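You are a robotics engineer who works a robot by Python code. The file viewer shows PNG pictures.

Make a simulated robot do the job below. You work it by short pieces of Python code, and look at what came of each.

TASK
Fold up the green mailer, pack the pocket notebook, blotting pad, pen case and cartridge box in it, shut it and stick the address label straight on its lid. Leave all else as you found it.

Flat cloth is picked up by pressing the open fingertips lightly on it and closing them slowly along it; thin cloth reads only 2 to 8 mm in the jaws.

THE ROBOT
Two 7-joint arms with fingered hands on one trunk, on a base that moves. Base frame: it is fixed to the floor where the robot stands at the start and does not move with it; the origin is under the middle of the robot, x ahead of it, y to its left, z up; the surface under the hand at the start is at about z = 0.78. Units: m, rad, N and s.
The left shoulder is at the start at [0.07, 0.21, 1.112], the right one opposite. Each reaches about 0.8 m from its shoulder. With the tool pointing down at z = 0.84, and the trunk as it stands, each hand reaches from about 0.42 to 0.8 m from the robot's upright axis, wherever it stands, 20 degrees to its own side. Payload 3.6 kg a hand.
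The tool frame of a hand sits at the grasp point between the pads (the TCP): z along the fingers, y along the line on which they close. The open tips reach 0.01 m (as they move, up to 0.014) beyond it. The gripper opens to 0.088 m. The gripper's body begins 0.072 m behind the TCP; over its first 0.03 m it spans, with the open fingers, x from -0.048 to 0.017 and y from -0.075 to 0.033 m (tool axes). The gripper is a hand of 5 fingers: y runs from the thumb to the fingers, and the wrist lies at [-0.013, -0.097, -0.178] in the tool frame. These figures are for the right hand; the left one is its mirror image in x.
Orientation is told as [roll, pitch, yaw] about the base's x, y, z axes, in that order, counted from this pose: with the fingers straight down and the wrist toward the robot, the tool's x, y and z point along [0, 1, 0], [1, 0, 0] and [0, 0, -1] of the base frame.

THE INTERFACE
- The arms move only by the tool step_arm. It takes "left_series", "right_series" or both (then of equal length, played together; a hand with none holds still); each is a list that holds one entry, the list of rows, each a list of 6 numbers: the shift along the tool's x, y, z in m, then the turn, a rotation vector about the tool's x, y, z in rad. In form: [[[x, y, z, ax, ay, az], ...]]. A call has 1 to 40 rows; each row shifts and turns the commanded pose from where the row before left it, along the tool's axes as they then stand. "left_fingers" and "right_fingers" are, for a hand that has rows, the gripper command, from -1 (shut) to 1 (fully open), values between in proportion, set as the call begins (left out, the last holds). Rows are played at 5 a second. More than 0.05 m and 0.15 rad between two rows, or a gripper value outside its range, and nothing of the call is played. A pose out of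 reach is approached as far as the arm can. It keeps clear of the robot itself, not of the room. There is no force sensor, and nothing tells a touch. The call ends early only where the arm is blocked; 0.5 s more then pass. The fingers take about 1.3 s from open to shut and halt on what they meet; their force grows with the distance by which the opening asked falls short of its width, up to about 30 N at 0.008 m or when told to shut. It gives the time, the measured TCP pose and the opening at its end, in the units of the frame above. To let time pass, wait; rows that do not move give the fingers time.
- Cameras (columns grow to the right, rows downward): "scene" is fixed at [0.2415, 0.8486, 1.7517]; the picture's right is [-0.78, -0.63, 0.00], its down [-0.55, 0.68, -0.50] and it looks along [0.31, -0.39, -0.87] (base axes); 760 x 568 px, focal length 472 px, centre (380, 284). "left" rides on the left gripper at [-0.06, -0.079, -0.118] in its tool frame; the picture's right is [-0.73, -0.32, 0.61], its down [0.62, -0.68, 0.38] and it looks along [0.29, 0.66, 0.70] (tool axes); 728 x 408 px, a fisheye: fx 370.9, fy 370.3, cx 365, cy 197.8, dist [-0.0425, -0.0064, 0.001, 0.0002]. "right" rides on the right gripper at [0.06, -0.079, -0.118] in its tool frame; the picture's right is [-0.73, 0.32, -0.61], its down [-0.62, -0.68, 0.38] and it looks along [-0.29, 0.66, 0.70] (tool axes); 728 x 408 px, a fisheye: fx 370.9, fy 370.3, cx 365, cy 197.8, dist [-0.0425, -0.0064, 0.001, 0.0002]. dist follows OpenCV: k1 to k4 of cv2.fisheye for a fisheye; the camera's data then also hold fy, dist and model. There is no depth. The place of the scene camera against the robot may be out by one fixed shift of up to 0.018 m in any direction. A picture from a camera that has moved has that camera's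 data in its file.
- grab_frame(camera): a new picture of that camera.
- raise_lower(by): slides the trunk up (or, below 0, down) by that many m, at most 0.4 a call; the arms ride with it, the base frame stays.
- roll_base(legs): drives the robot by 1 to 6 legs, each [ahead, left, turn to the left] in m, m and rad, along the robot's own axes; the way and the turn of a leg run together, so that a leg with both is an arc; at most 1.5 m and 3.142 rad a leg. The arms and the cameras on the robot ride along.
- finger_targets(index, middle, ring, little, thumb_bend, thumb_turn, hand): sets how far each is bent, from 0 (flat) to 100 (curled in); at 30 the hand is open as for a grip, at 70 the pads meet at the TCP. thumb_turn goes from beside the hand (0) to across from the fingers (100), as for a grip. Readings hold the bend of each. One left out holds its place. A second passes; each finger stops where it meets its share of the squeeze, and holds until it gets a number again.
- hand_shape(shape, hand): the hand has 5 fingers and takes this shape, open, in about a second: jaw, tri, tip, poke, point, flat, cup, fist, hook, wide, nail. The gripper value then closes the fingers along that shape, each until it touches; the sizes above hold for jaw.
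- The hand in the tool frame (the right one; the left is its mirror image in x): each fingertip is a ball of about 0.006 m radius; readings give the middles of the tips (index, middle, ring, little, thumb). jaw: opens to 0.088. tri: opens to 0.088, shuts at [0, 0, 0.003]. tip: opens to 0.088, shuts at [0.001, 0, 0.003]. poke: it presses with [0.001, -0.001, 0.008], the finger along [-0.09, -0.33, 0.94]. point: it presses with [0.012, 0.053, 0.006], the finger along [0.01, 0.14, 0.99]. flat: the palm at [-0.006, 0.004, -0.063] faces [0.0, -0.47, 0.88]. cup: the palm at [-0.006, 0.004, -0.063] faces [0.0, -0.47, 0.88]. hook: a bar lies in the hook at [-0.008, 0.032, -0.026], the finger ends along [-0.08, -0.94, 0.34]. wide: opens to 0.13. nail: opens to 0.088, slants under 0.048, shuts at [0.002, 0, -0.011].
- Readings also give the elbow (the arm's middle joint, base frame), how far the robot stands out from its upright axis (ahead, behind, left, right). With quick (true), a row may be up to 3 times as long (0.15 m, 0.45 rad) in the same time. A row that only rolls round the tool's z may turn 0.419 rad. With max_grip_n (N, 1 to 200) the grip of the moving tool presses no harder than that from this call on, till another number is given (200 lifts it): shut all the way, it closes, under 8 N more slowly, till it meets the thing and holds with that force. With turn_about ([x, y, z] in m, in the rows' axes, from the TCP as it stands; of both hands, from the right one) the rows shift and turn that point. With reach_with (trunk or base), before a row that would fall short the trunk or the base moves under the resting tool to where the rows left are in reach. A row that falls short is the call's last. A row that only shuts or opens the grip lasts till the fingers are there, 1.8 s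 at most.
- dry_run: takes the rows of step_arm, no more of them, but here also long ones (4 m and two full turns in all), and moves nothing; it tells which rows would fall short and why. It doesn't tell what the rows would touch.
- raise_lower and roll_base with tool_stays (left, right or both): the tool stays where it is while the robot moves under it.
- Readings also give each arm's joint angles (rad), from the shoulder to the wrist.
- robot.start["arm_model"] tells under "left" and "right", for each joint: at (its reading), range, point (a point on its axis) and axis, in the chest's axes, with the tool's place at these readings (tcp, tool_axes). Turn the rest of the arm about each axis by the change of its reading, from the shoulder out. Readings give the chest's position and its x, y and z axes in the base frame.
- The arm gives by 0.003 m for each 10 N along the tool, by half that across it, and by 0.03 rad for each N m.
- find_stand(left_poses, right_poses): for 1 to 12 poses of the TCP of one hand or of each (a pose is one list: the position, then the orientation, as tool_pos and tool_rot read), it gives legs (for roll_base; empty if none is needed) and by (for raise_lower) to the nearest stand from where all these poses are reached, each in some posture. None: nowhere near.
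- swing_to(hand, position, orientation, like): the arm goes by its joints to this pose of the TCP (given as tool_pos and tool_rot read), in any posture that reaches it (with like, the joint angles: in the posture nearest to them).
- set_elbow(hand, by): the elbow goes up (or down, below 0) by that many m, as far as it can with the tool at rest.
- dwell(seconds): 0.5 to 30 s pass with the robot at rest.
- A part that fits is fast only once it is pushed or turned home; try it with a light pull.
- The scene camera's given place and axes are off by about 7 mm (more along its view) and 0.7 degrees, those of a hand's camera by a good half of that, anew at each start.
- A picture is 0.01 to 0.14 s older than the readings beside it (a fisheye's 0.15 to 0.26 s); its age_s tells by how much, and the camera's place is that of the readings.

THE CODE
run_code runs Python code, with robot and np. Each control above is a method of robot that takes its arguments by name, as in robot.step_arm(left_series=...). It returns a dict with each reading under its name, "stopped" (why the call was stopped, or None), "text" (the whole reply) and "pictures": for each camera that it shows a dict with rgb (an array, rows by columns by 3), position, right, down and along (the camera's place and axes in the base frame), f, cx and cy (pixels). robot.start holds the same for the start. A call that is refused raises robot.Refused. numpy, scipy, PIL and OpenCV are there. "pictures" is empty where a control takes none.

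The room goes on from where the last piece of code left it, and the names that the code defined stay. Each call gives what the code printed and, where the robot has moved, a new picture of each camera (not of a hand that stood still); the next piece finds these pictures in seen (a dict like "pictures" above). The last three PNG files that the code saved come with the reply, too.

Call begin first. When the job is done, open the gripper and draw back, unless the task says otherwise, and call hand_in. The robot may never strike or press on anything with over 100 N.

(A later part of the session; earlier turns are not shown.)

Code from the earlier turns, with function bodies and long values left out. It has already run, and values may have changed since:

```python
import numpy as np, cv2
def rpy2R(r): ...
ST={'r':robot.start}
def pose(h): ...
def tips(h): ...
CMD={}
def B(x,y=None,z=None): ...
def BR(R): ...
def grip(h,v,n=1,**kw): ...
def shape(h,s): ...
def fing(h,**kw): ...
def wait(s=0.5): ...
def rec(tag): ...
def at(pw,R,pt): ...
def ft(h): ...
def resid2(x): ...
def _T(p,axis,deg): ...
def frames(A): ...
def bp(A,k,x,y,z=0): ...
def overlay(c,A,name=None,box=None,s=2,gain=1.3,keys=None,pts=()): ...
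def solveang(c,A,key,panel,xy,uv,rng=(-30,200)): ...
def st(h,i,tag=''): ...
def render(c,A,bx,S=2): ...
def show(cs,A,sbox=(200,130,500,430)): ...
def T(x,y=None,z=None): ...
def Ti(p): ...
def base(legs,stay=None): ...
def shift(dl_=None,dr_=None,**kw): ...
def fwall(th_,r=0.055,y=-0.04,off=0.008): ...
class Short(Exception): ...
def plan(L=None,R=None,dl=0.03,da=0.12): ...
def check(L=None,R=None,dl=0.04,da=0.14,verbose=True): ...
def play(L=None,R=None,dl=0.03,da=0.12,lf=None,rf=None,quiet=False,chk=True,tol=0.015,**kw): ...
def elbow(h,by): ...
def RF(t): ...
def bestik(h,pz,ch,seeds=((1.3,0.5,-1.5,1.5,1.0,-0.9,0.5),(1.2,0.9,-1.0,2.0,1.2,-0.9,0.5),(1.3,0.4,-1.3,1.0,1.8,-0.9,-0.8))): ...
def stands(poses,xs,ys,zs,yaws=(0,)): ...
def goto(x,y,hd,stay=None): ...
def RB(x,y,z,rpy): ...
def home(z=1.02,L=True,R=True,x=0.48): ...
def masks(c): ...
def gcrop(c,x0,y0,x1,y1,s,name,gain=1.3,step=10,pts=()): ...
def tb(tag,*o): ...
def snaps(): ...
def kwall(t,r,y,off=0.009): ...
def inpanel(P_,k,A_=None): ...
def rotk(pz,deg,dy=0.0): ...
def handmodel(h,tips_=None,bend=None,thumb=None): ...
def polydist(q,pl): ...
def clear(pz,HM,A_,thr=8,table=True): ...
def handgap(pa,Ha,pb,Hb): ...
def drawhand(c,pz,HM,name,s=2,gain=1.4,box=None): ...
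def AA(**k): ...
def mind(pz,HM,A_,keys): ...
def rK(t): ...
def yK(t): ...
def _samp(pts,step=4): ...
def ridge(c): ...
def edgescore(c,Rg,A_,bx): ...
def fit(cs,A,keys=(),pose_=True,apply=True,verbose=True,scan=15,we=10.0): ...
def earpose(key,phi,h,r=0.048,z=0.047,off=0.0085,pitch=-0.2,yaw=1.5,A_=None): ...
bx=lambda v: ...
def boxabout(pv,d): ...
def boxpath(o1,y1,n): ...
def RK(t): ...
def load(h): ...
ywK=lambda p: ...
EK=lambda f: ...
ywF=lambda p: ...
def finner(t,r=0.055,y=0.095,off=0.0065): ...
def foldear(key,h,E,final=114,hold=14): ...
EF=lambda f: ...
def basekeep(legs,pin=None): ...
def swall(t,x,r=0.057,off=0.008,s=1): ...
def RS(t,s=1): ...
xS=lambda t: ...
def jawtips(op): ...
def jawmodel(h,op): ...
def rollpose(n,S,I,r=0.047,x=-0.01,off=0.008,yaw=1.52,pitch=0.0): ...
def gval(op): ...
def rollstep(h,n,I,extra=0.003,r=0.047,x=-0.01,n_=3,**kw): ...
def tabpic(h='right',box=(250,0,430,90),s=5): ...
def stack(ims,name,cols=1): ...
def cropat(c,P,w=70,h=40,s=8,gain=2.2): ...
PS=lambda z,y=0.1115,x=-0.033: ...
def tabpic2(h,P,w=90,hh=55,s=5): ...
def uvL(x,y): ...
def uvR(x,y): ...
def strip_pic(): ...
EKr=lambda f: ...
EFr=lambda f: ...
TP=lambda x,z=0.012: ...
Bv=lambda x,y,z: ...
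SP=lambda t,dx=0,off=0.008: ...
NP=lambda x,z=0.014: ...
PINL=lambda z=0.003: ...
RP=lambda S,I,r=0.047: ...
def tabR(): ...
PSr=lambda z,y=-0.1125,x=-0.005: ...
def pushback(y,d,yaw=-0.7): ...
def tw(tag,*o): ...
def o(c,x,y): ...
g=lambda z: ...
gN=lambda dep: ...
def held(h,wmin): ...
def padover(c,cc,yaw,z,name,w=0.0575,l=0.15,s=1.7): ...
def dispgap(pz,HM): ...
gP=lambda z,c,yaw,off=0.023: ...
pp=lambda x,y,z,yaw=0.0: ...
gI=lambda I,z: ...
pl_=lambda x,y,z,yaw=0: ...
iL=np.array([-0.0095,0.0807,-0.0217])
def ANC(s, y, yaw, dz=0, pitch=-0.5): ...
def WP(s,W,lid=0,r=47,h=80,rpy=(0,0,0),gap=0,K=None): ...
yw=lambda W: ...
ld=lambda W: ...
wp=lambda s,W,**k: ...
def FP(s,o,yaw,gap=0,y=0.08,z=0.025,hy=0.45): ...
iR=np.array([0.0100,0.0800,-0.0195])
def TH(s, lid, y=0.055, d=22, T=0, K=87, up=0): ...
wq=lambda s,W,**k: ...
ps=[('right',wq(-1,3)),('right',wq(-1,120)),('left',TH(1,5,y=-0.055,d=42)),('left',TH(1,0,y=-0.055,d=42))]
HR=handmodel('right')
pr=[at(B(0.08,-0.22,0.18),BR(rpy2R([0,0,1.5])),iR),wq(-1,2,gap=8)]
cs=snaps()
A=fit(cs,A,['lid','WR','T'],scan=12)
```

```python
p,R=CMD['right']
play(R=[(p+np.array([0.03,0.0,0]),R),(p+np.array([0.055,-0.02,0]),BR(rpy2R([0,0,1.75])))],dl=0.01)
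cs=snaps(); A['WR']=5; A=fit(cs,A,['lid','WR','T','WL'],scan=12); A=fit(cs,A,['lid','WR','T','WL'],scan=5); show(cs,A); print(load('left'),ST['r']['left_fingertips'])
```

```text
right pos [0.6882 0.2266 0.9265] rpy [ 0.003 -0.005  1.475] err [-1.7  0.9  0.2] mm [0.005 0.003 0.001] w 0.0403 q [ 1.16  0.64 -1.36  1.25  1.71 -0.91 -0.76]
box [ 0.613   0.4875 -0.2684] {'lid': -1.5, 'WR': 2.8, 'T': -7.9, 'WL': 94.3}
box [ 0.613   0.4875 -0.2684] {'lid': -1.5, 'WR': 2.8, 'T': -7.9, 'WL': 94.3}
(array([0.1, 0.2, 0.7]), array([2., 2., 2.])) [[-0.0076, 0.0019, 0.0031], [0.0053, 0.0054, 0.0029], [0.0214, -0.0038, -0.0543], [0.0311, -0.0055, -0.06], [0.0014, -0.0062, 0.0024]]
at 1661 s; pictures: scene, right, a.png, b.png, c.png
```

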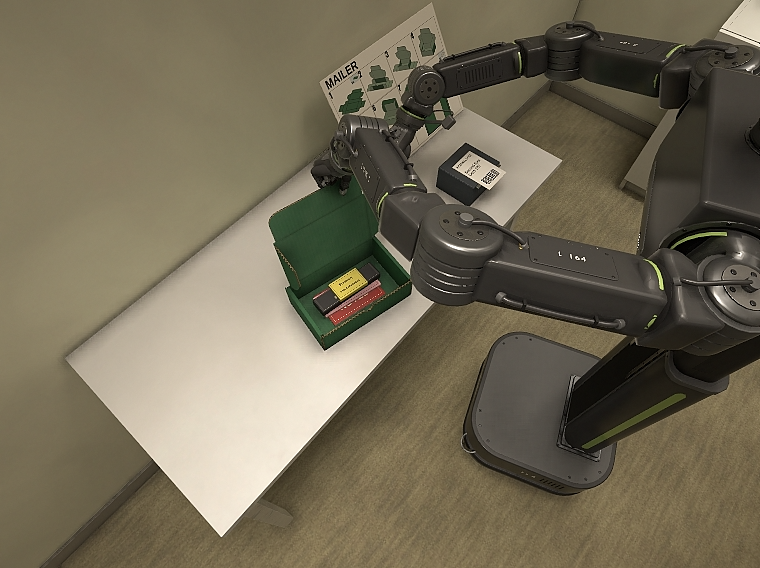

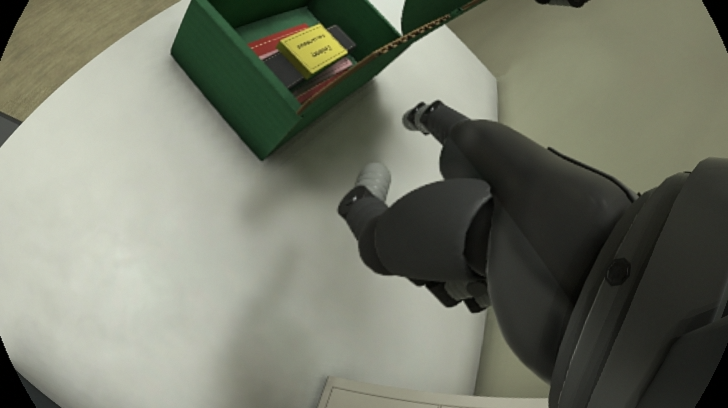

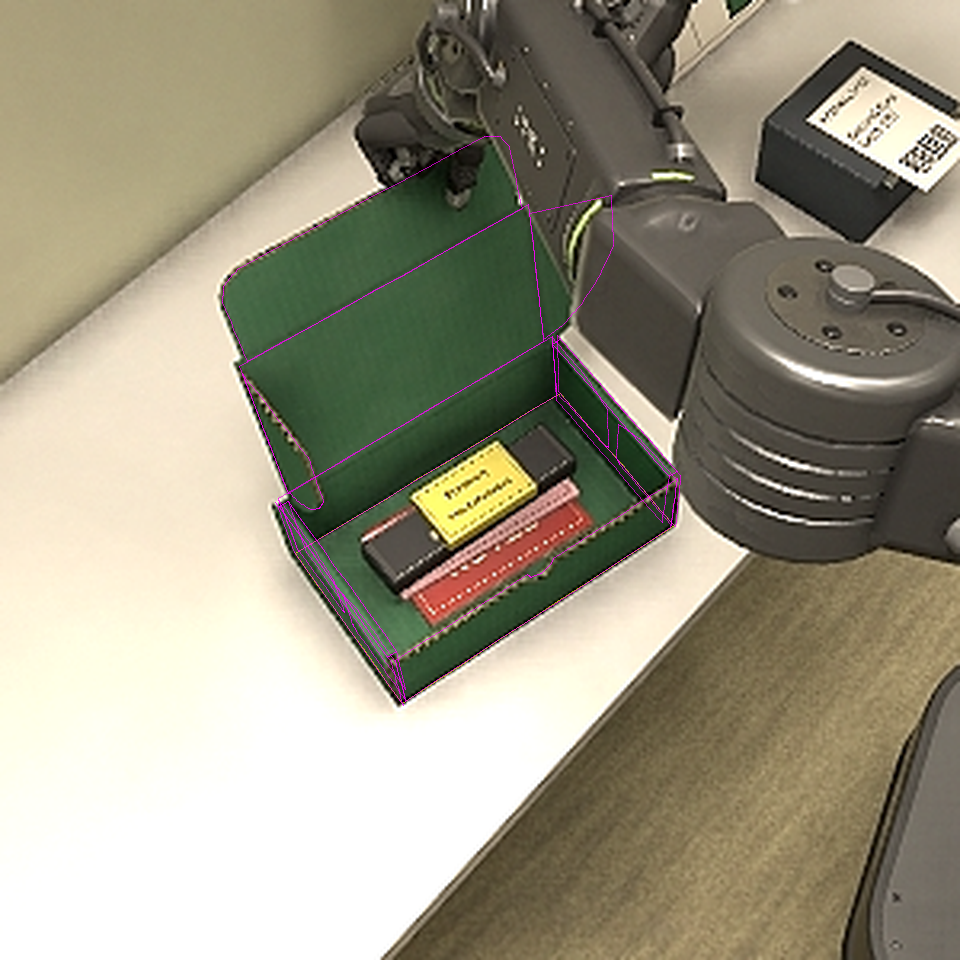

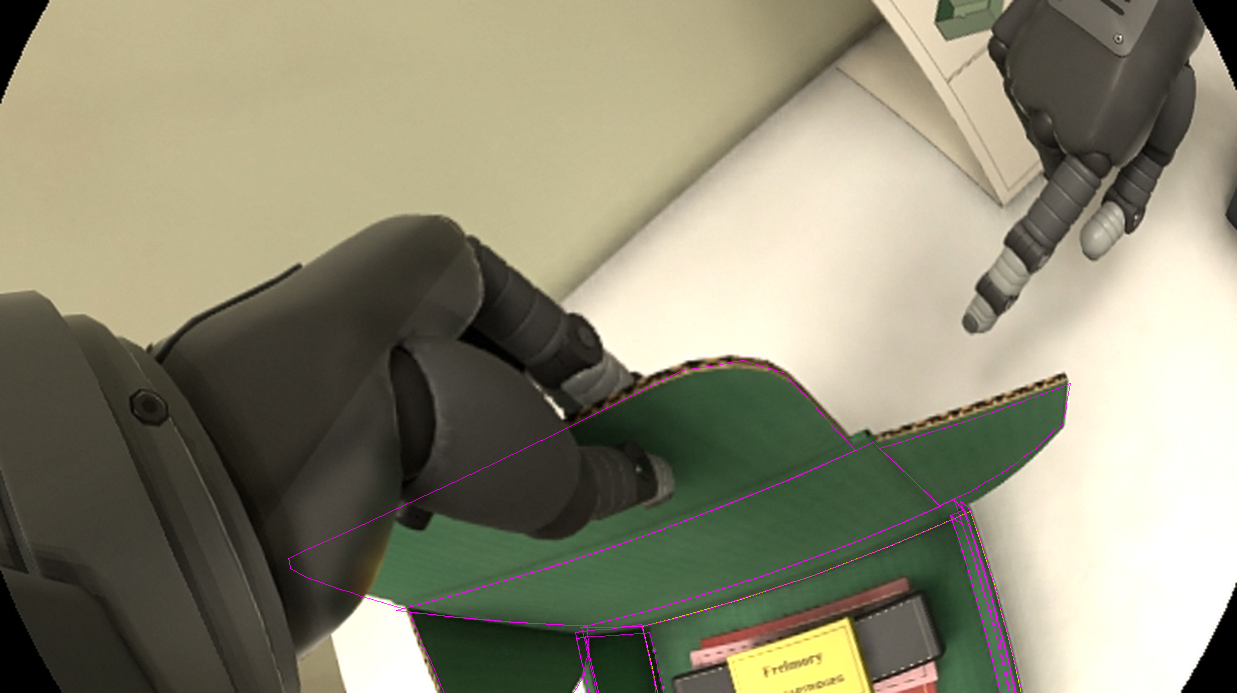

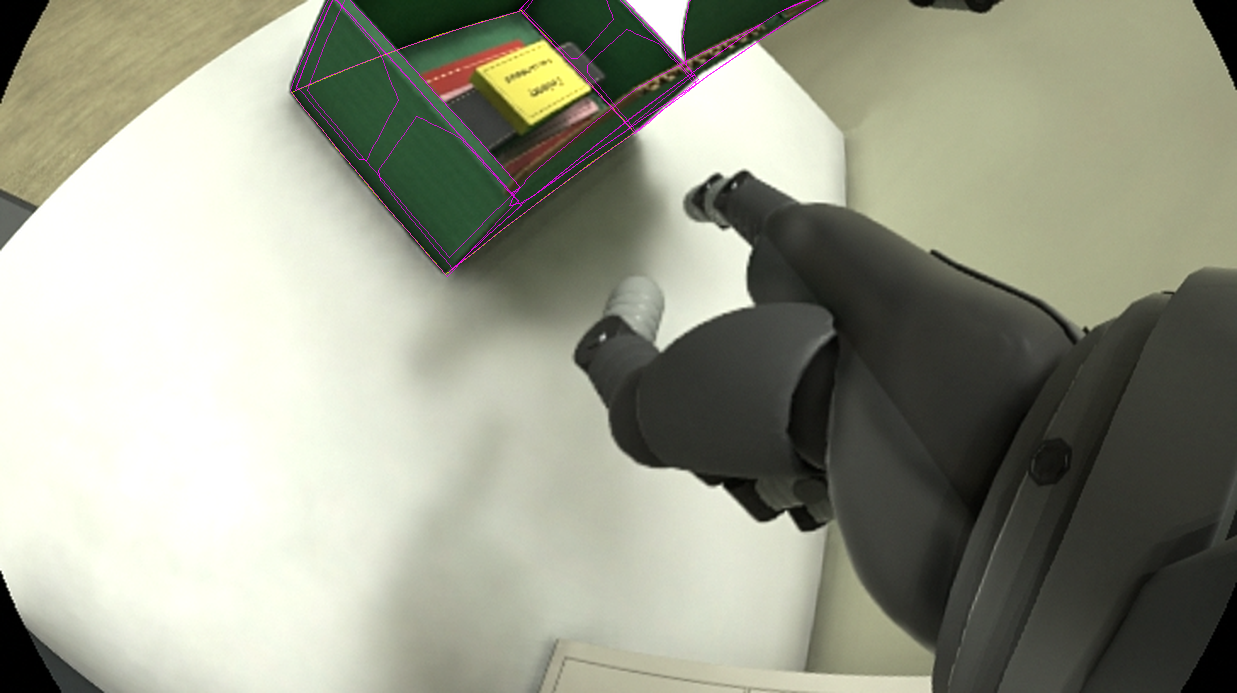

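```python
grip('left',gval(0.05),3,max_grip_n=200)
p,R=CMD['left']; play(L=[(p-R[:,2]*0.04,R)],dl=0.015)
shape('left','jaw'); grip('left',gval(0.05),2)
cs=snaps(); A['lid']=4; A=fit(cs,A,['lid','WR','T','WL'],scan=10)
HJ=handmodel('left')
pz=TH(1,A['lid'],y=-0.068,d=12,T=A['T']); print(clear(pz,HJ,A,thr=15),handgap(pz,HJ,wq(-1,120),HR),handgap(pz,HJ,wq(-1,5),HR))
play(L=[TH(1,A['lid'],y=-0.068,d=80,T=A['T']),pz],dl=0.012)
cs=snaps(); A=fit(cs,A,['lid','WR','T','WL'],scan=6); show(cs,A)
```

```text
left pos [0.6954 0.4071 1.0719] rpy [-0.001  0.108 -0.034] err [-0.   1.4 -0.6] mm [-0.001  0.003  0.006] w 0.0508 q [ 1.75  0.3  -1.87  1.2   1.5  -0.96  0.66]
box [ 0.6126  0.4878 -0.2778] {'lid': 4.0, 'WR': 3.5, 'T': -4.8, 'WL': 94.8}
['T:thumbM 8'] thumb-index 45 index-index 88
left pos [0.6655 0.4032 1.0067] rpy [ 0.003  0.069 -0.277] err [0.9 0.9 0.6] mm [0.004 0.003 0.001] w 0.0516 q [ 1.65  0.41 -1.89  1.37  1.41 -0.77  0.52]
box [ 0.6126  0.4878 -0.2778] {'lid': 4.0, 'WR': 3.5, 'T': -3.2, 'WL': 94.8}
at 1670 s; pictures: scene, left, a.png, b.png, c.png
```

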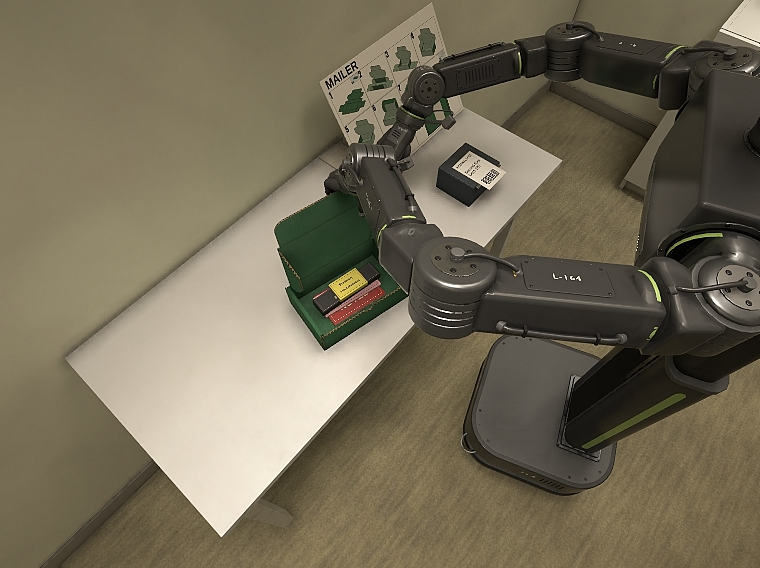

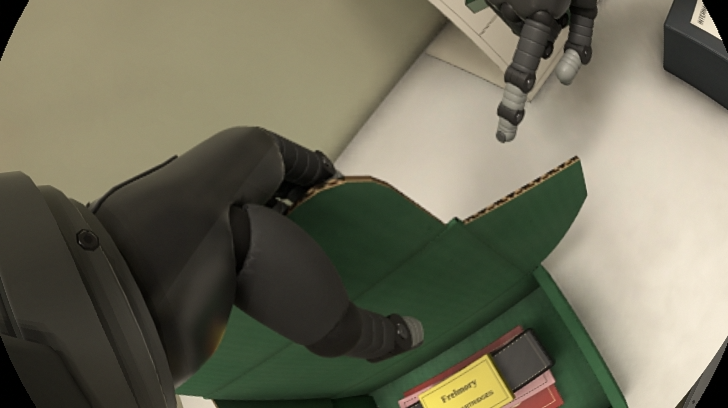

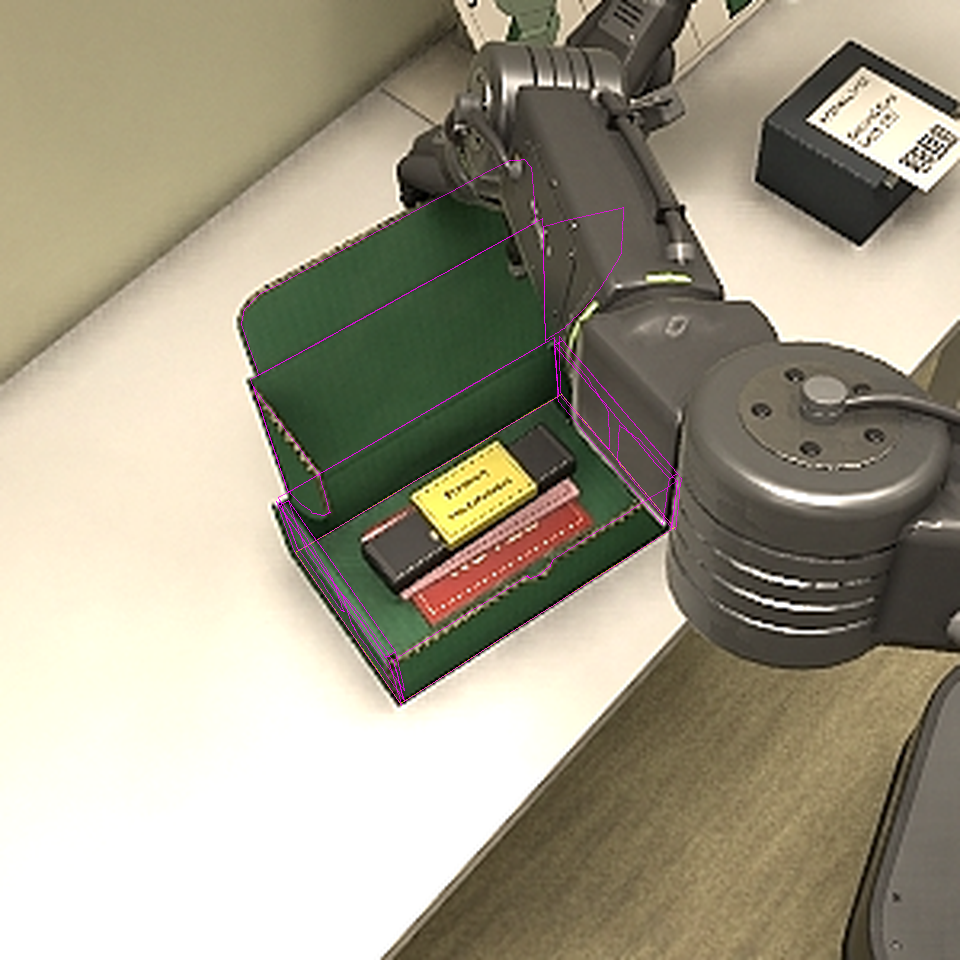

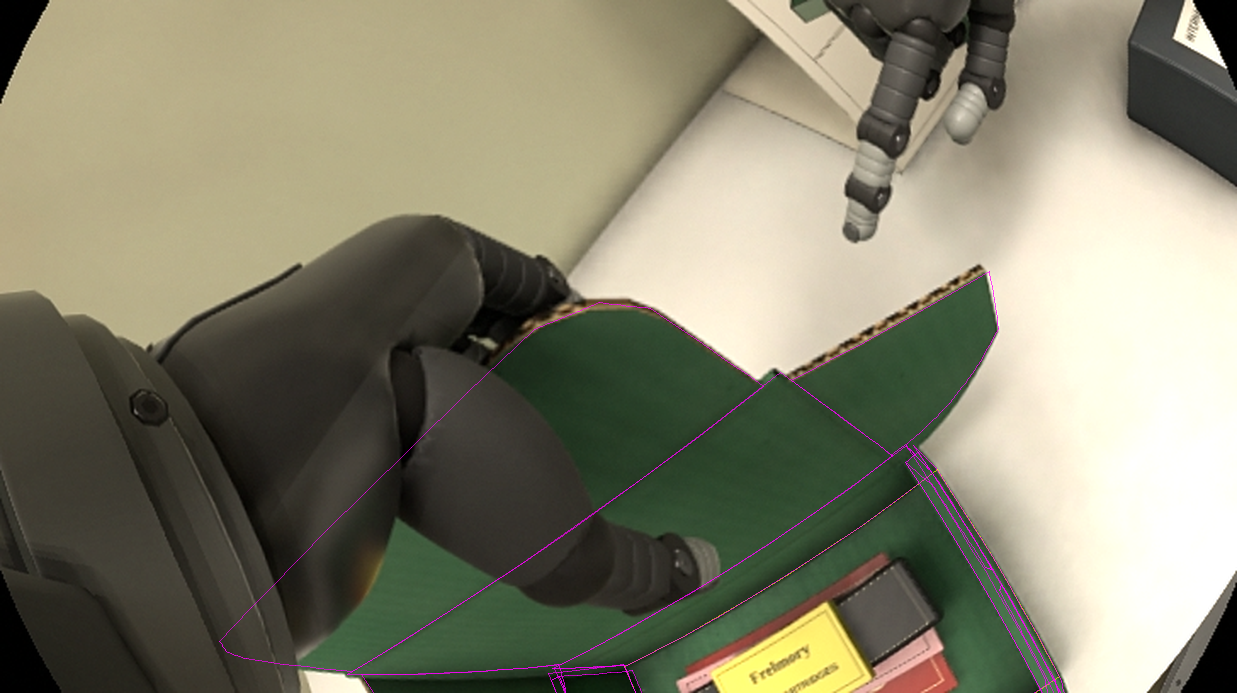

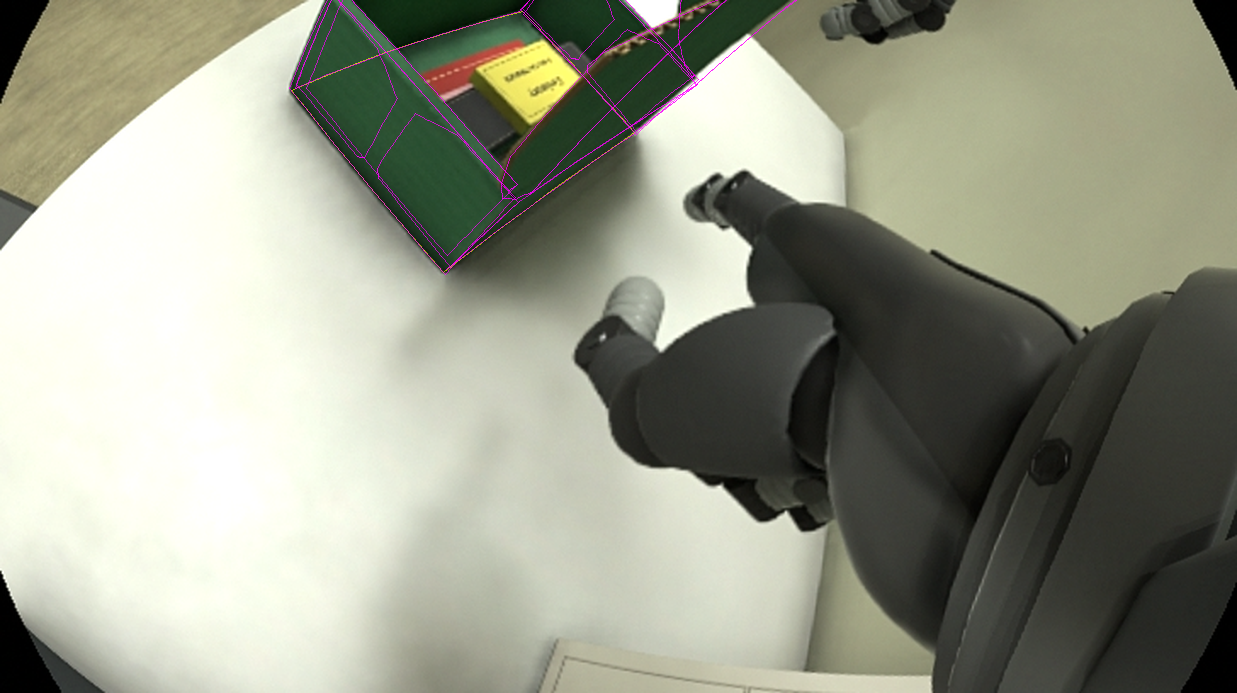

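```python
grip('left',gval(0.02),2); grip('left',-1,3,max_grip_n=22); print(ST['r']['left_grip_width'],load('left'))
play(L=[TH(1,4,y=-0.068,d=8.5,T=-3)],dl=0.002,quiet=True); print(load('left'))
play(L=[TH(1,l,y=-0.068,d=8,T=-3) for l in (2,0)],dl=0.004,da=0.03); print(load('left'))
cs=snaps(); A.update(lid=0); A=fit(cs,A,['lid','WR','T','WL'],scan=6); show(cs,A); print(load('left'),ST['r']['left_fingertips'])
```

```text
0.0001 (array([ 0.5,  0.6, -0.4]), array([ 4.,  2., -1.]))
(array([0.4, 0.1, 2. ]), array([ 0.,  0., -2.]))
left pos [0.6749 0.4002 1.0036] rpy [ 0.001  0.103 -0.282] err [0.9 0.6 1.7] mm [ 0.    -0.002 -0.004] w 0.0001 q [ 1.63  0.35 -1.87  1.27  1.48 -0.81  0.44]
(array([0.9, 0.6, 1.7]), array([ 0., -2., -4.]))
box [ 0.6055  0.4826 -0.1878] {'lid': 0.0, 'WR': 3.8, 'T': -1.0, 'WL': 96.7}
(array([0.7, 0.6, 1.7]), array([ 0., -2., -4.])) [[-0.0047, 0.0047, 0.0027], [0.0089, 0.0038, 0.003], [0.0228, 0.0032, -0.0004], [0.036, 0.0019, -0.0103], [-0.0007, -0.0041, 0.0027]]
at 1676 s; pictures: scene, left, a.png, b.png, c.png
```

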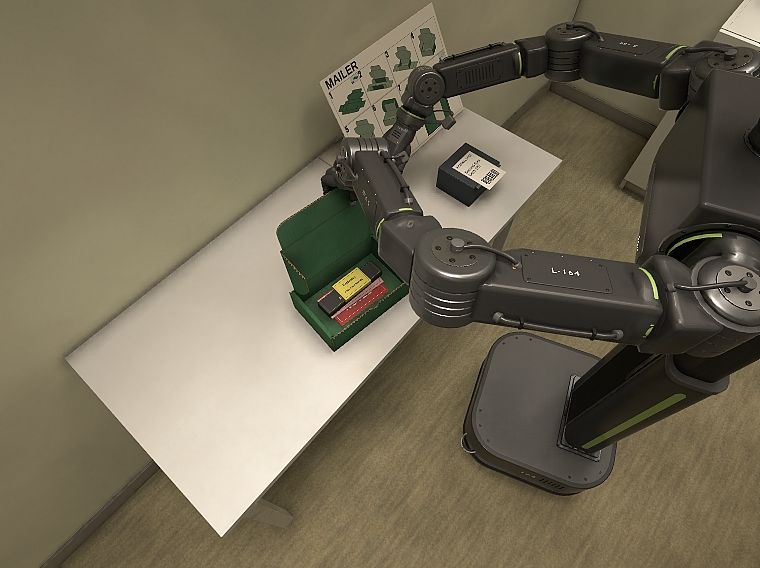

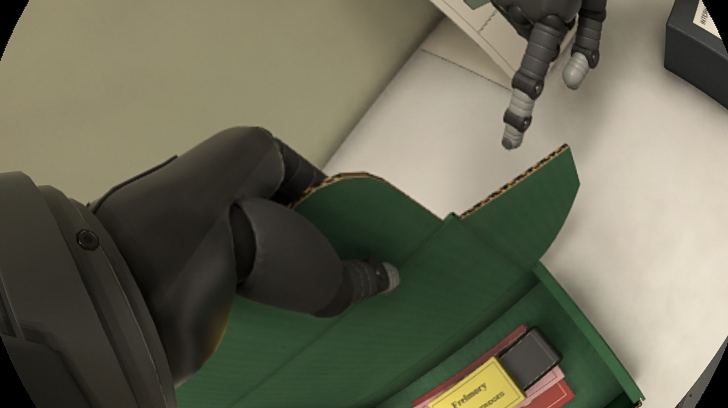

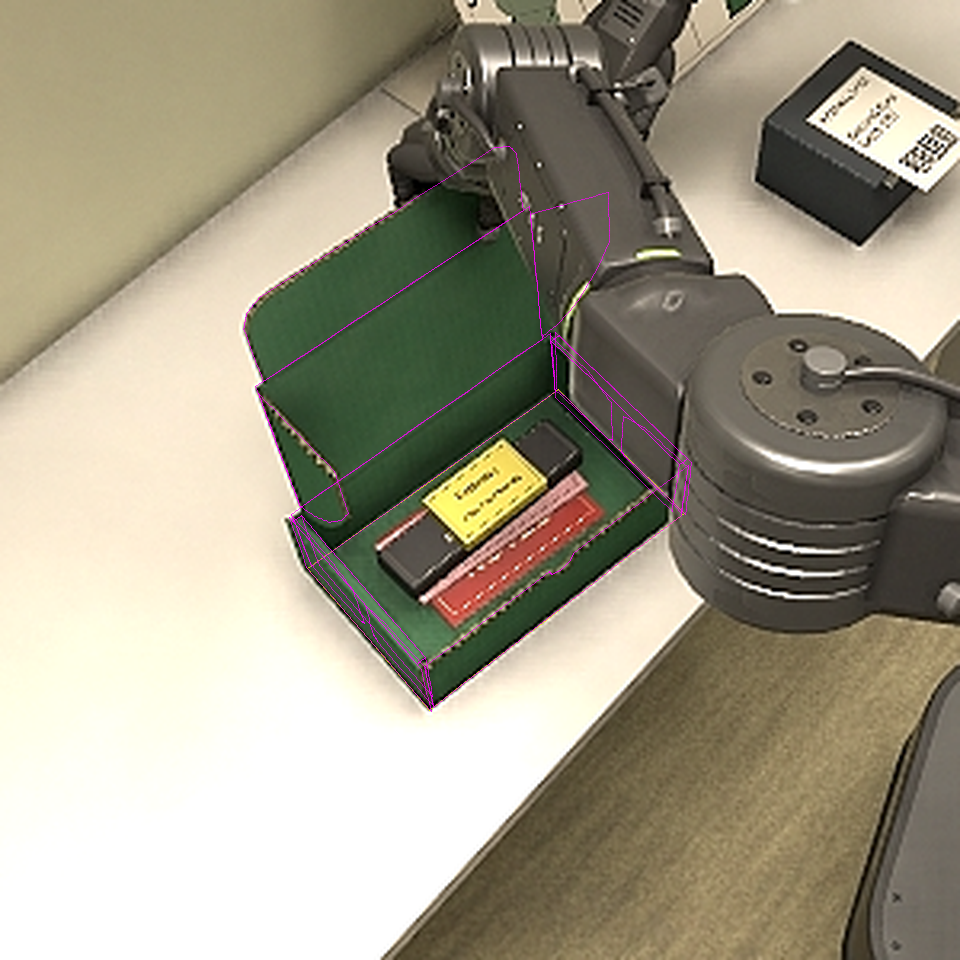

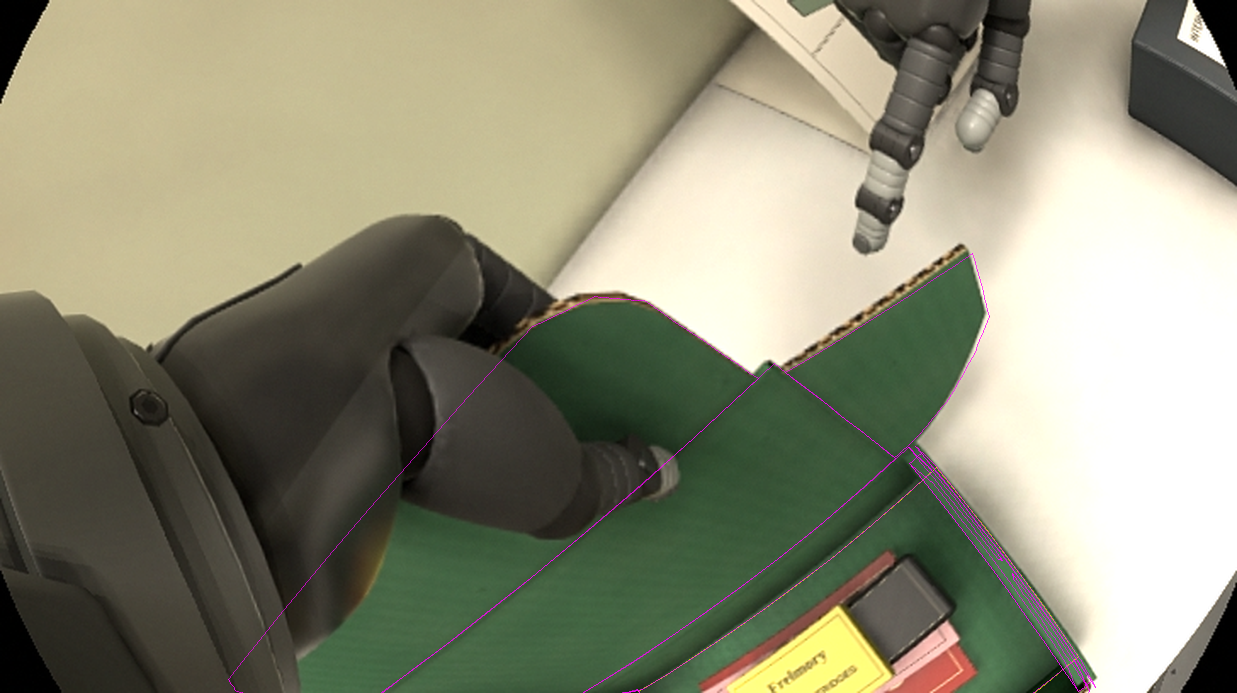

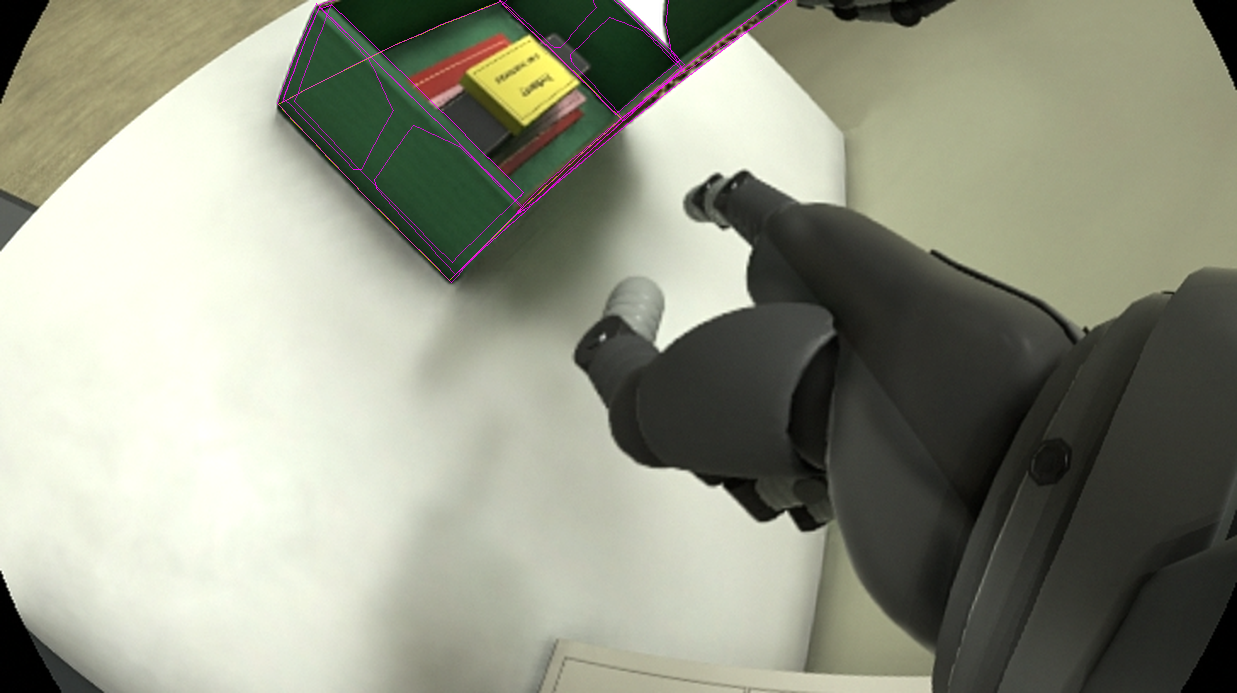

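```python
p,R=CMD['left']; play(L=[(p+R[:,2]*0.002,R)],dl=0.002,quiet=True); print(load('left'))
play(R=[wq(-1,3,gap=10)],dl=0.015)
play(R=[wq(-1,W) for W in (5,15,25,35,45)],dl=0.006)
cs=snaps(); A['WR']=40; A=fit(cs,A,['lid','WR','T'],scan=15); show(cs,A); print(load('left'),inpanel(tips('right')[0],'WR'))
```

```text
(array([1. , 0.5, 3.6]), array([ 0., -2., -4.]))
right pos [0.6675 0.2324 0.9242] rpy [ 0.001 -0.001  1.414] err [0.6 0.2 0.5] mm [0.001 0.001 0.002] w 0.0403 q [ 1.16  0.69 -1.4   1.4   1.6  -0.84 -0.56]
right pos [0.6109 0.2516 0.9262] rpy [ 0.003 -0.003  1.211] err [0.3 0.1 0.3] mm [ 0.004  0.002 -0.001] w 0.0442 q [ 1.15  0.75 -1.48  1.72  1.18 -0.78  0.09]
box [ 0.6066  0.4826 -0.1803] {'lid': 0.0, 'WR': 36.6, 'T': 0.1}
(array([1.1, 0. , 3.2]), array([ 1., -3., -2.])) [[ 230. -156.   -6.]]
at 1681 s; pictures: scene, right, a.png, b.png, c.png
```

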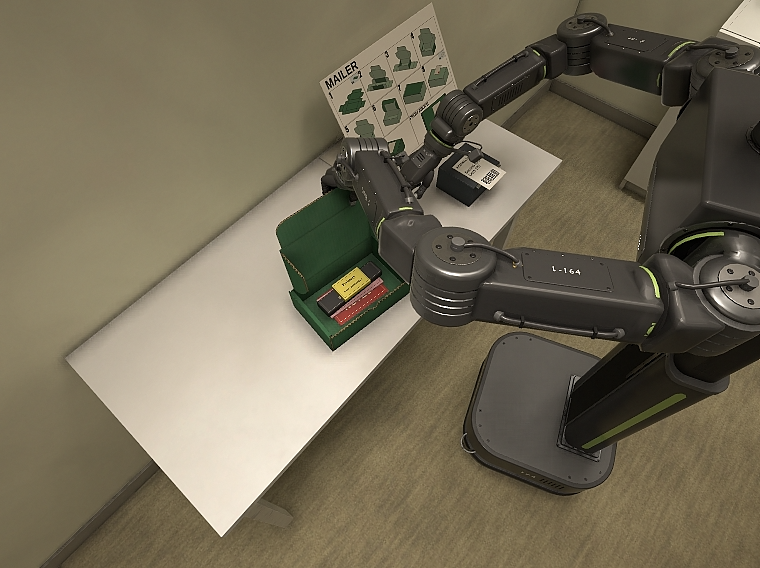

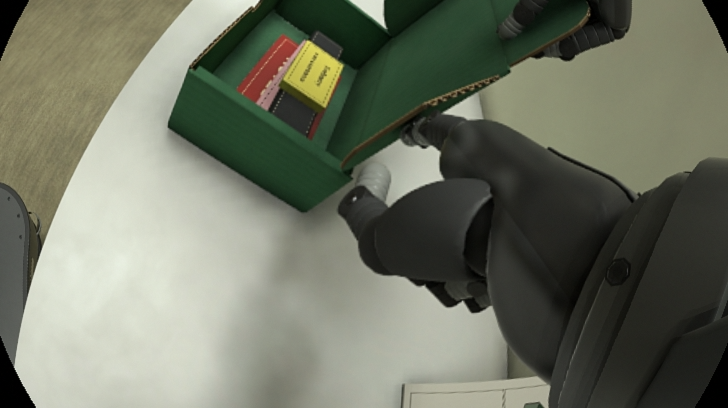

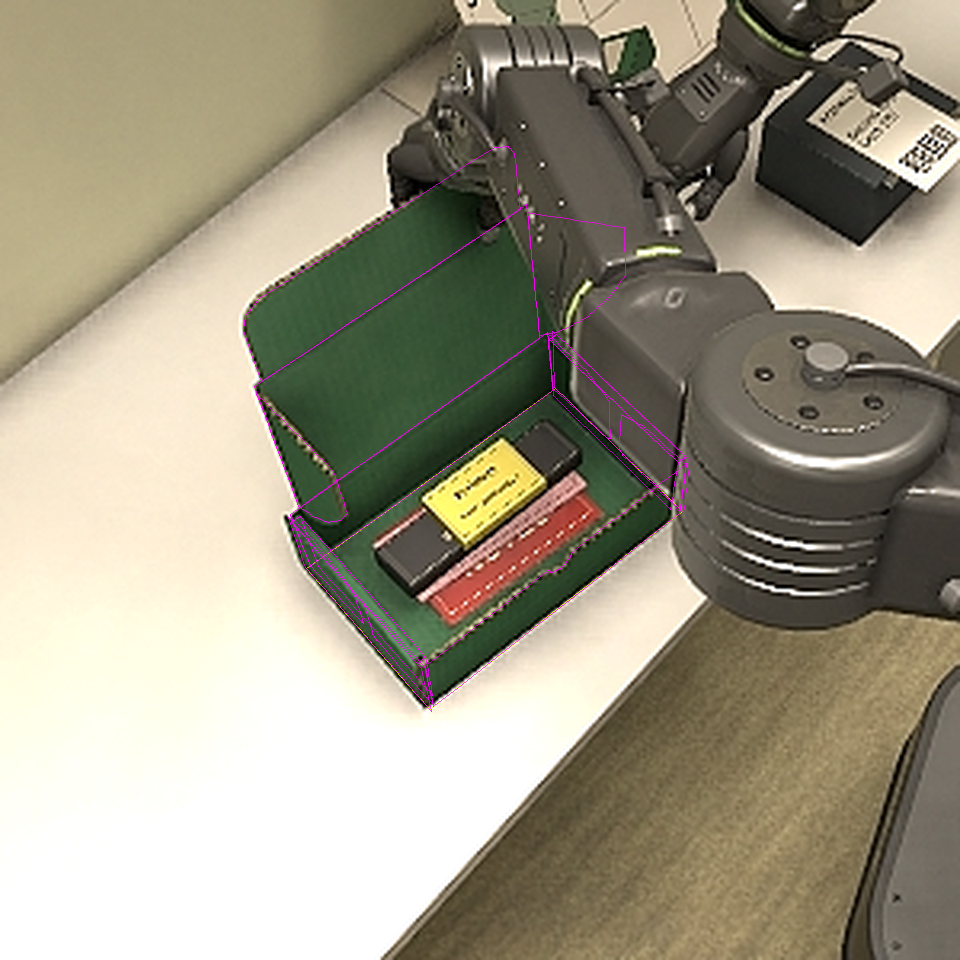

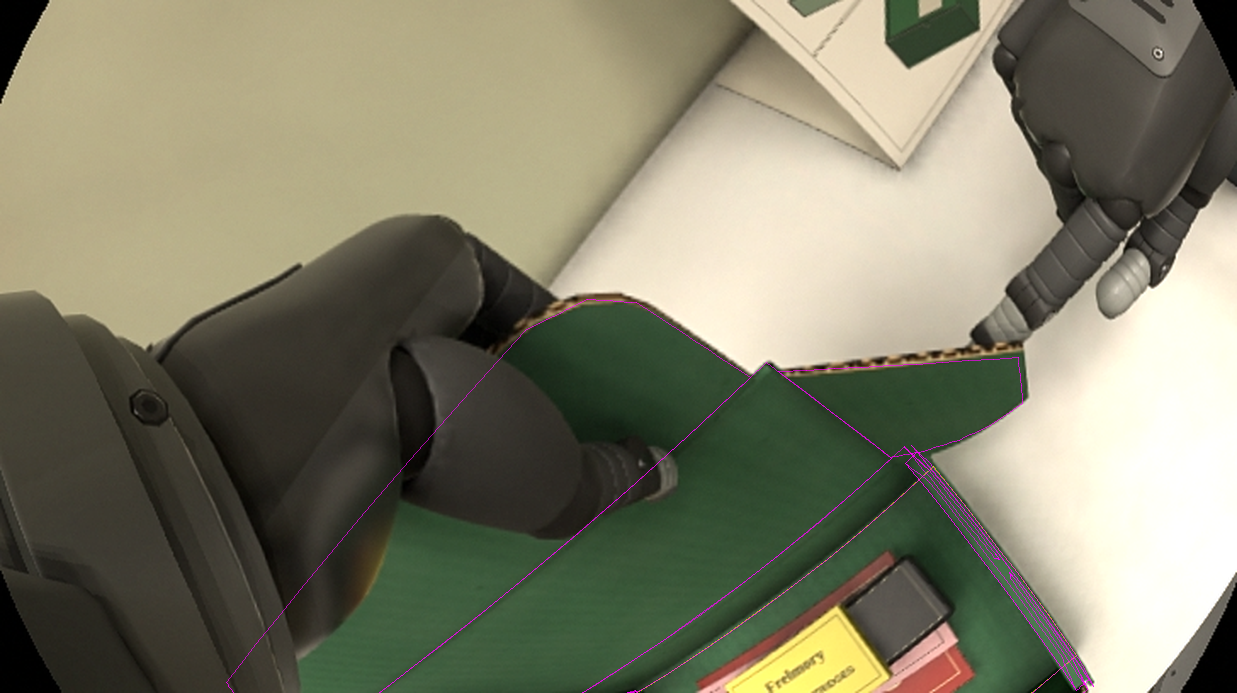

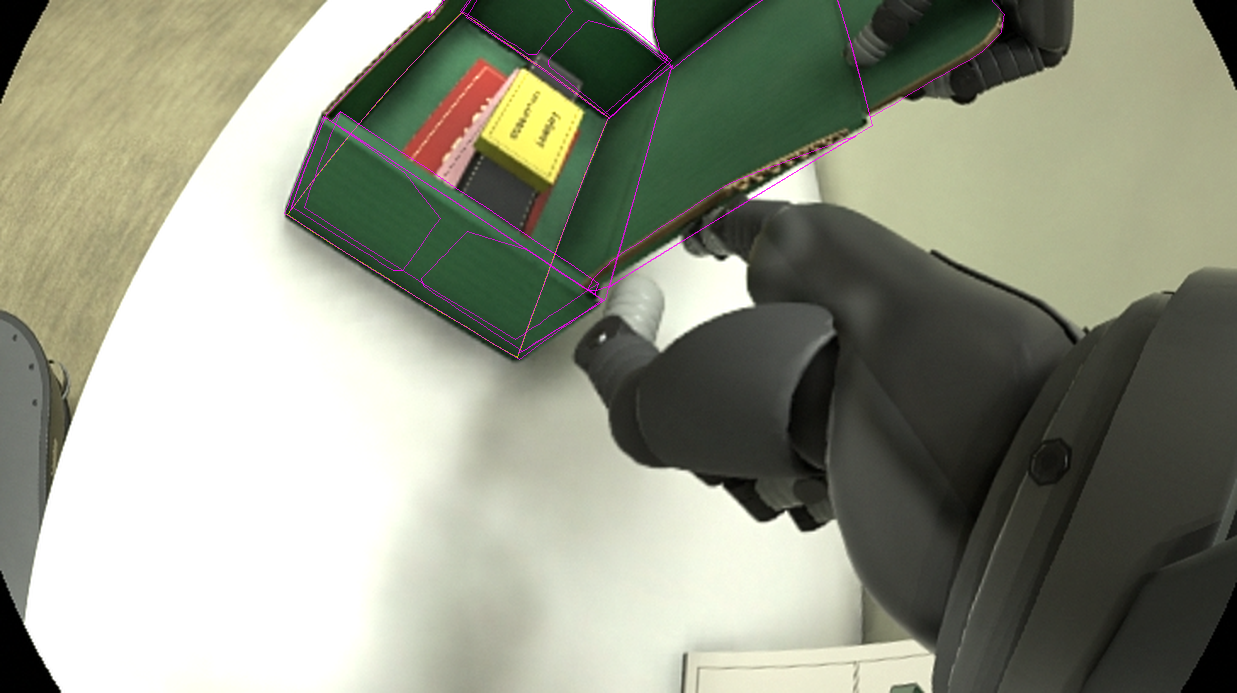

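```python
HJ=handmodel('left'); print([handgap(CMD['left'],HJ,wq(-1,W),HR) for W in (70,100,120)])
play(R=[wq(-1,W,r=45) for W in (55,65,75,85,95,102)],dl=0.007)
cs=snaps(); A['WR']=100; A=fit(cs,A,['lid','WR','T'],scan=15); show(cs,A); print(load('left'),inpanel(tips('right')[0],'WR'))
```

```text
['index-index 75', 'thumb-index 64', 'thumb-index 55']
right pos [0.569  0.3141 0.9273] rpy [ 0.002 -0.004  0.735] err [0.2 2.  0.4] mm [ 0.004 -0.002  0.001] w 0.0439 q [ 1.04  0.54 -1.43  1.86  0.58 -1.15  0.96]
box [ 0.6074  0.4829 -0.1972] {'lid': 0.4, 'WR': 108.3, 'T': -1.7}
(array([0.7, 0.8, 3.8]), array([ 1., -3., -2.])) [[ 229. -161.  -12.]]
at 1687 s; pictures: scene, right, a.png, b.png, c.png
```

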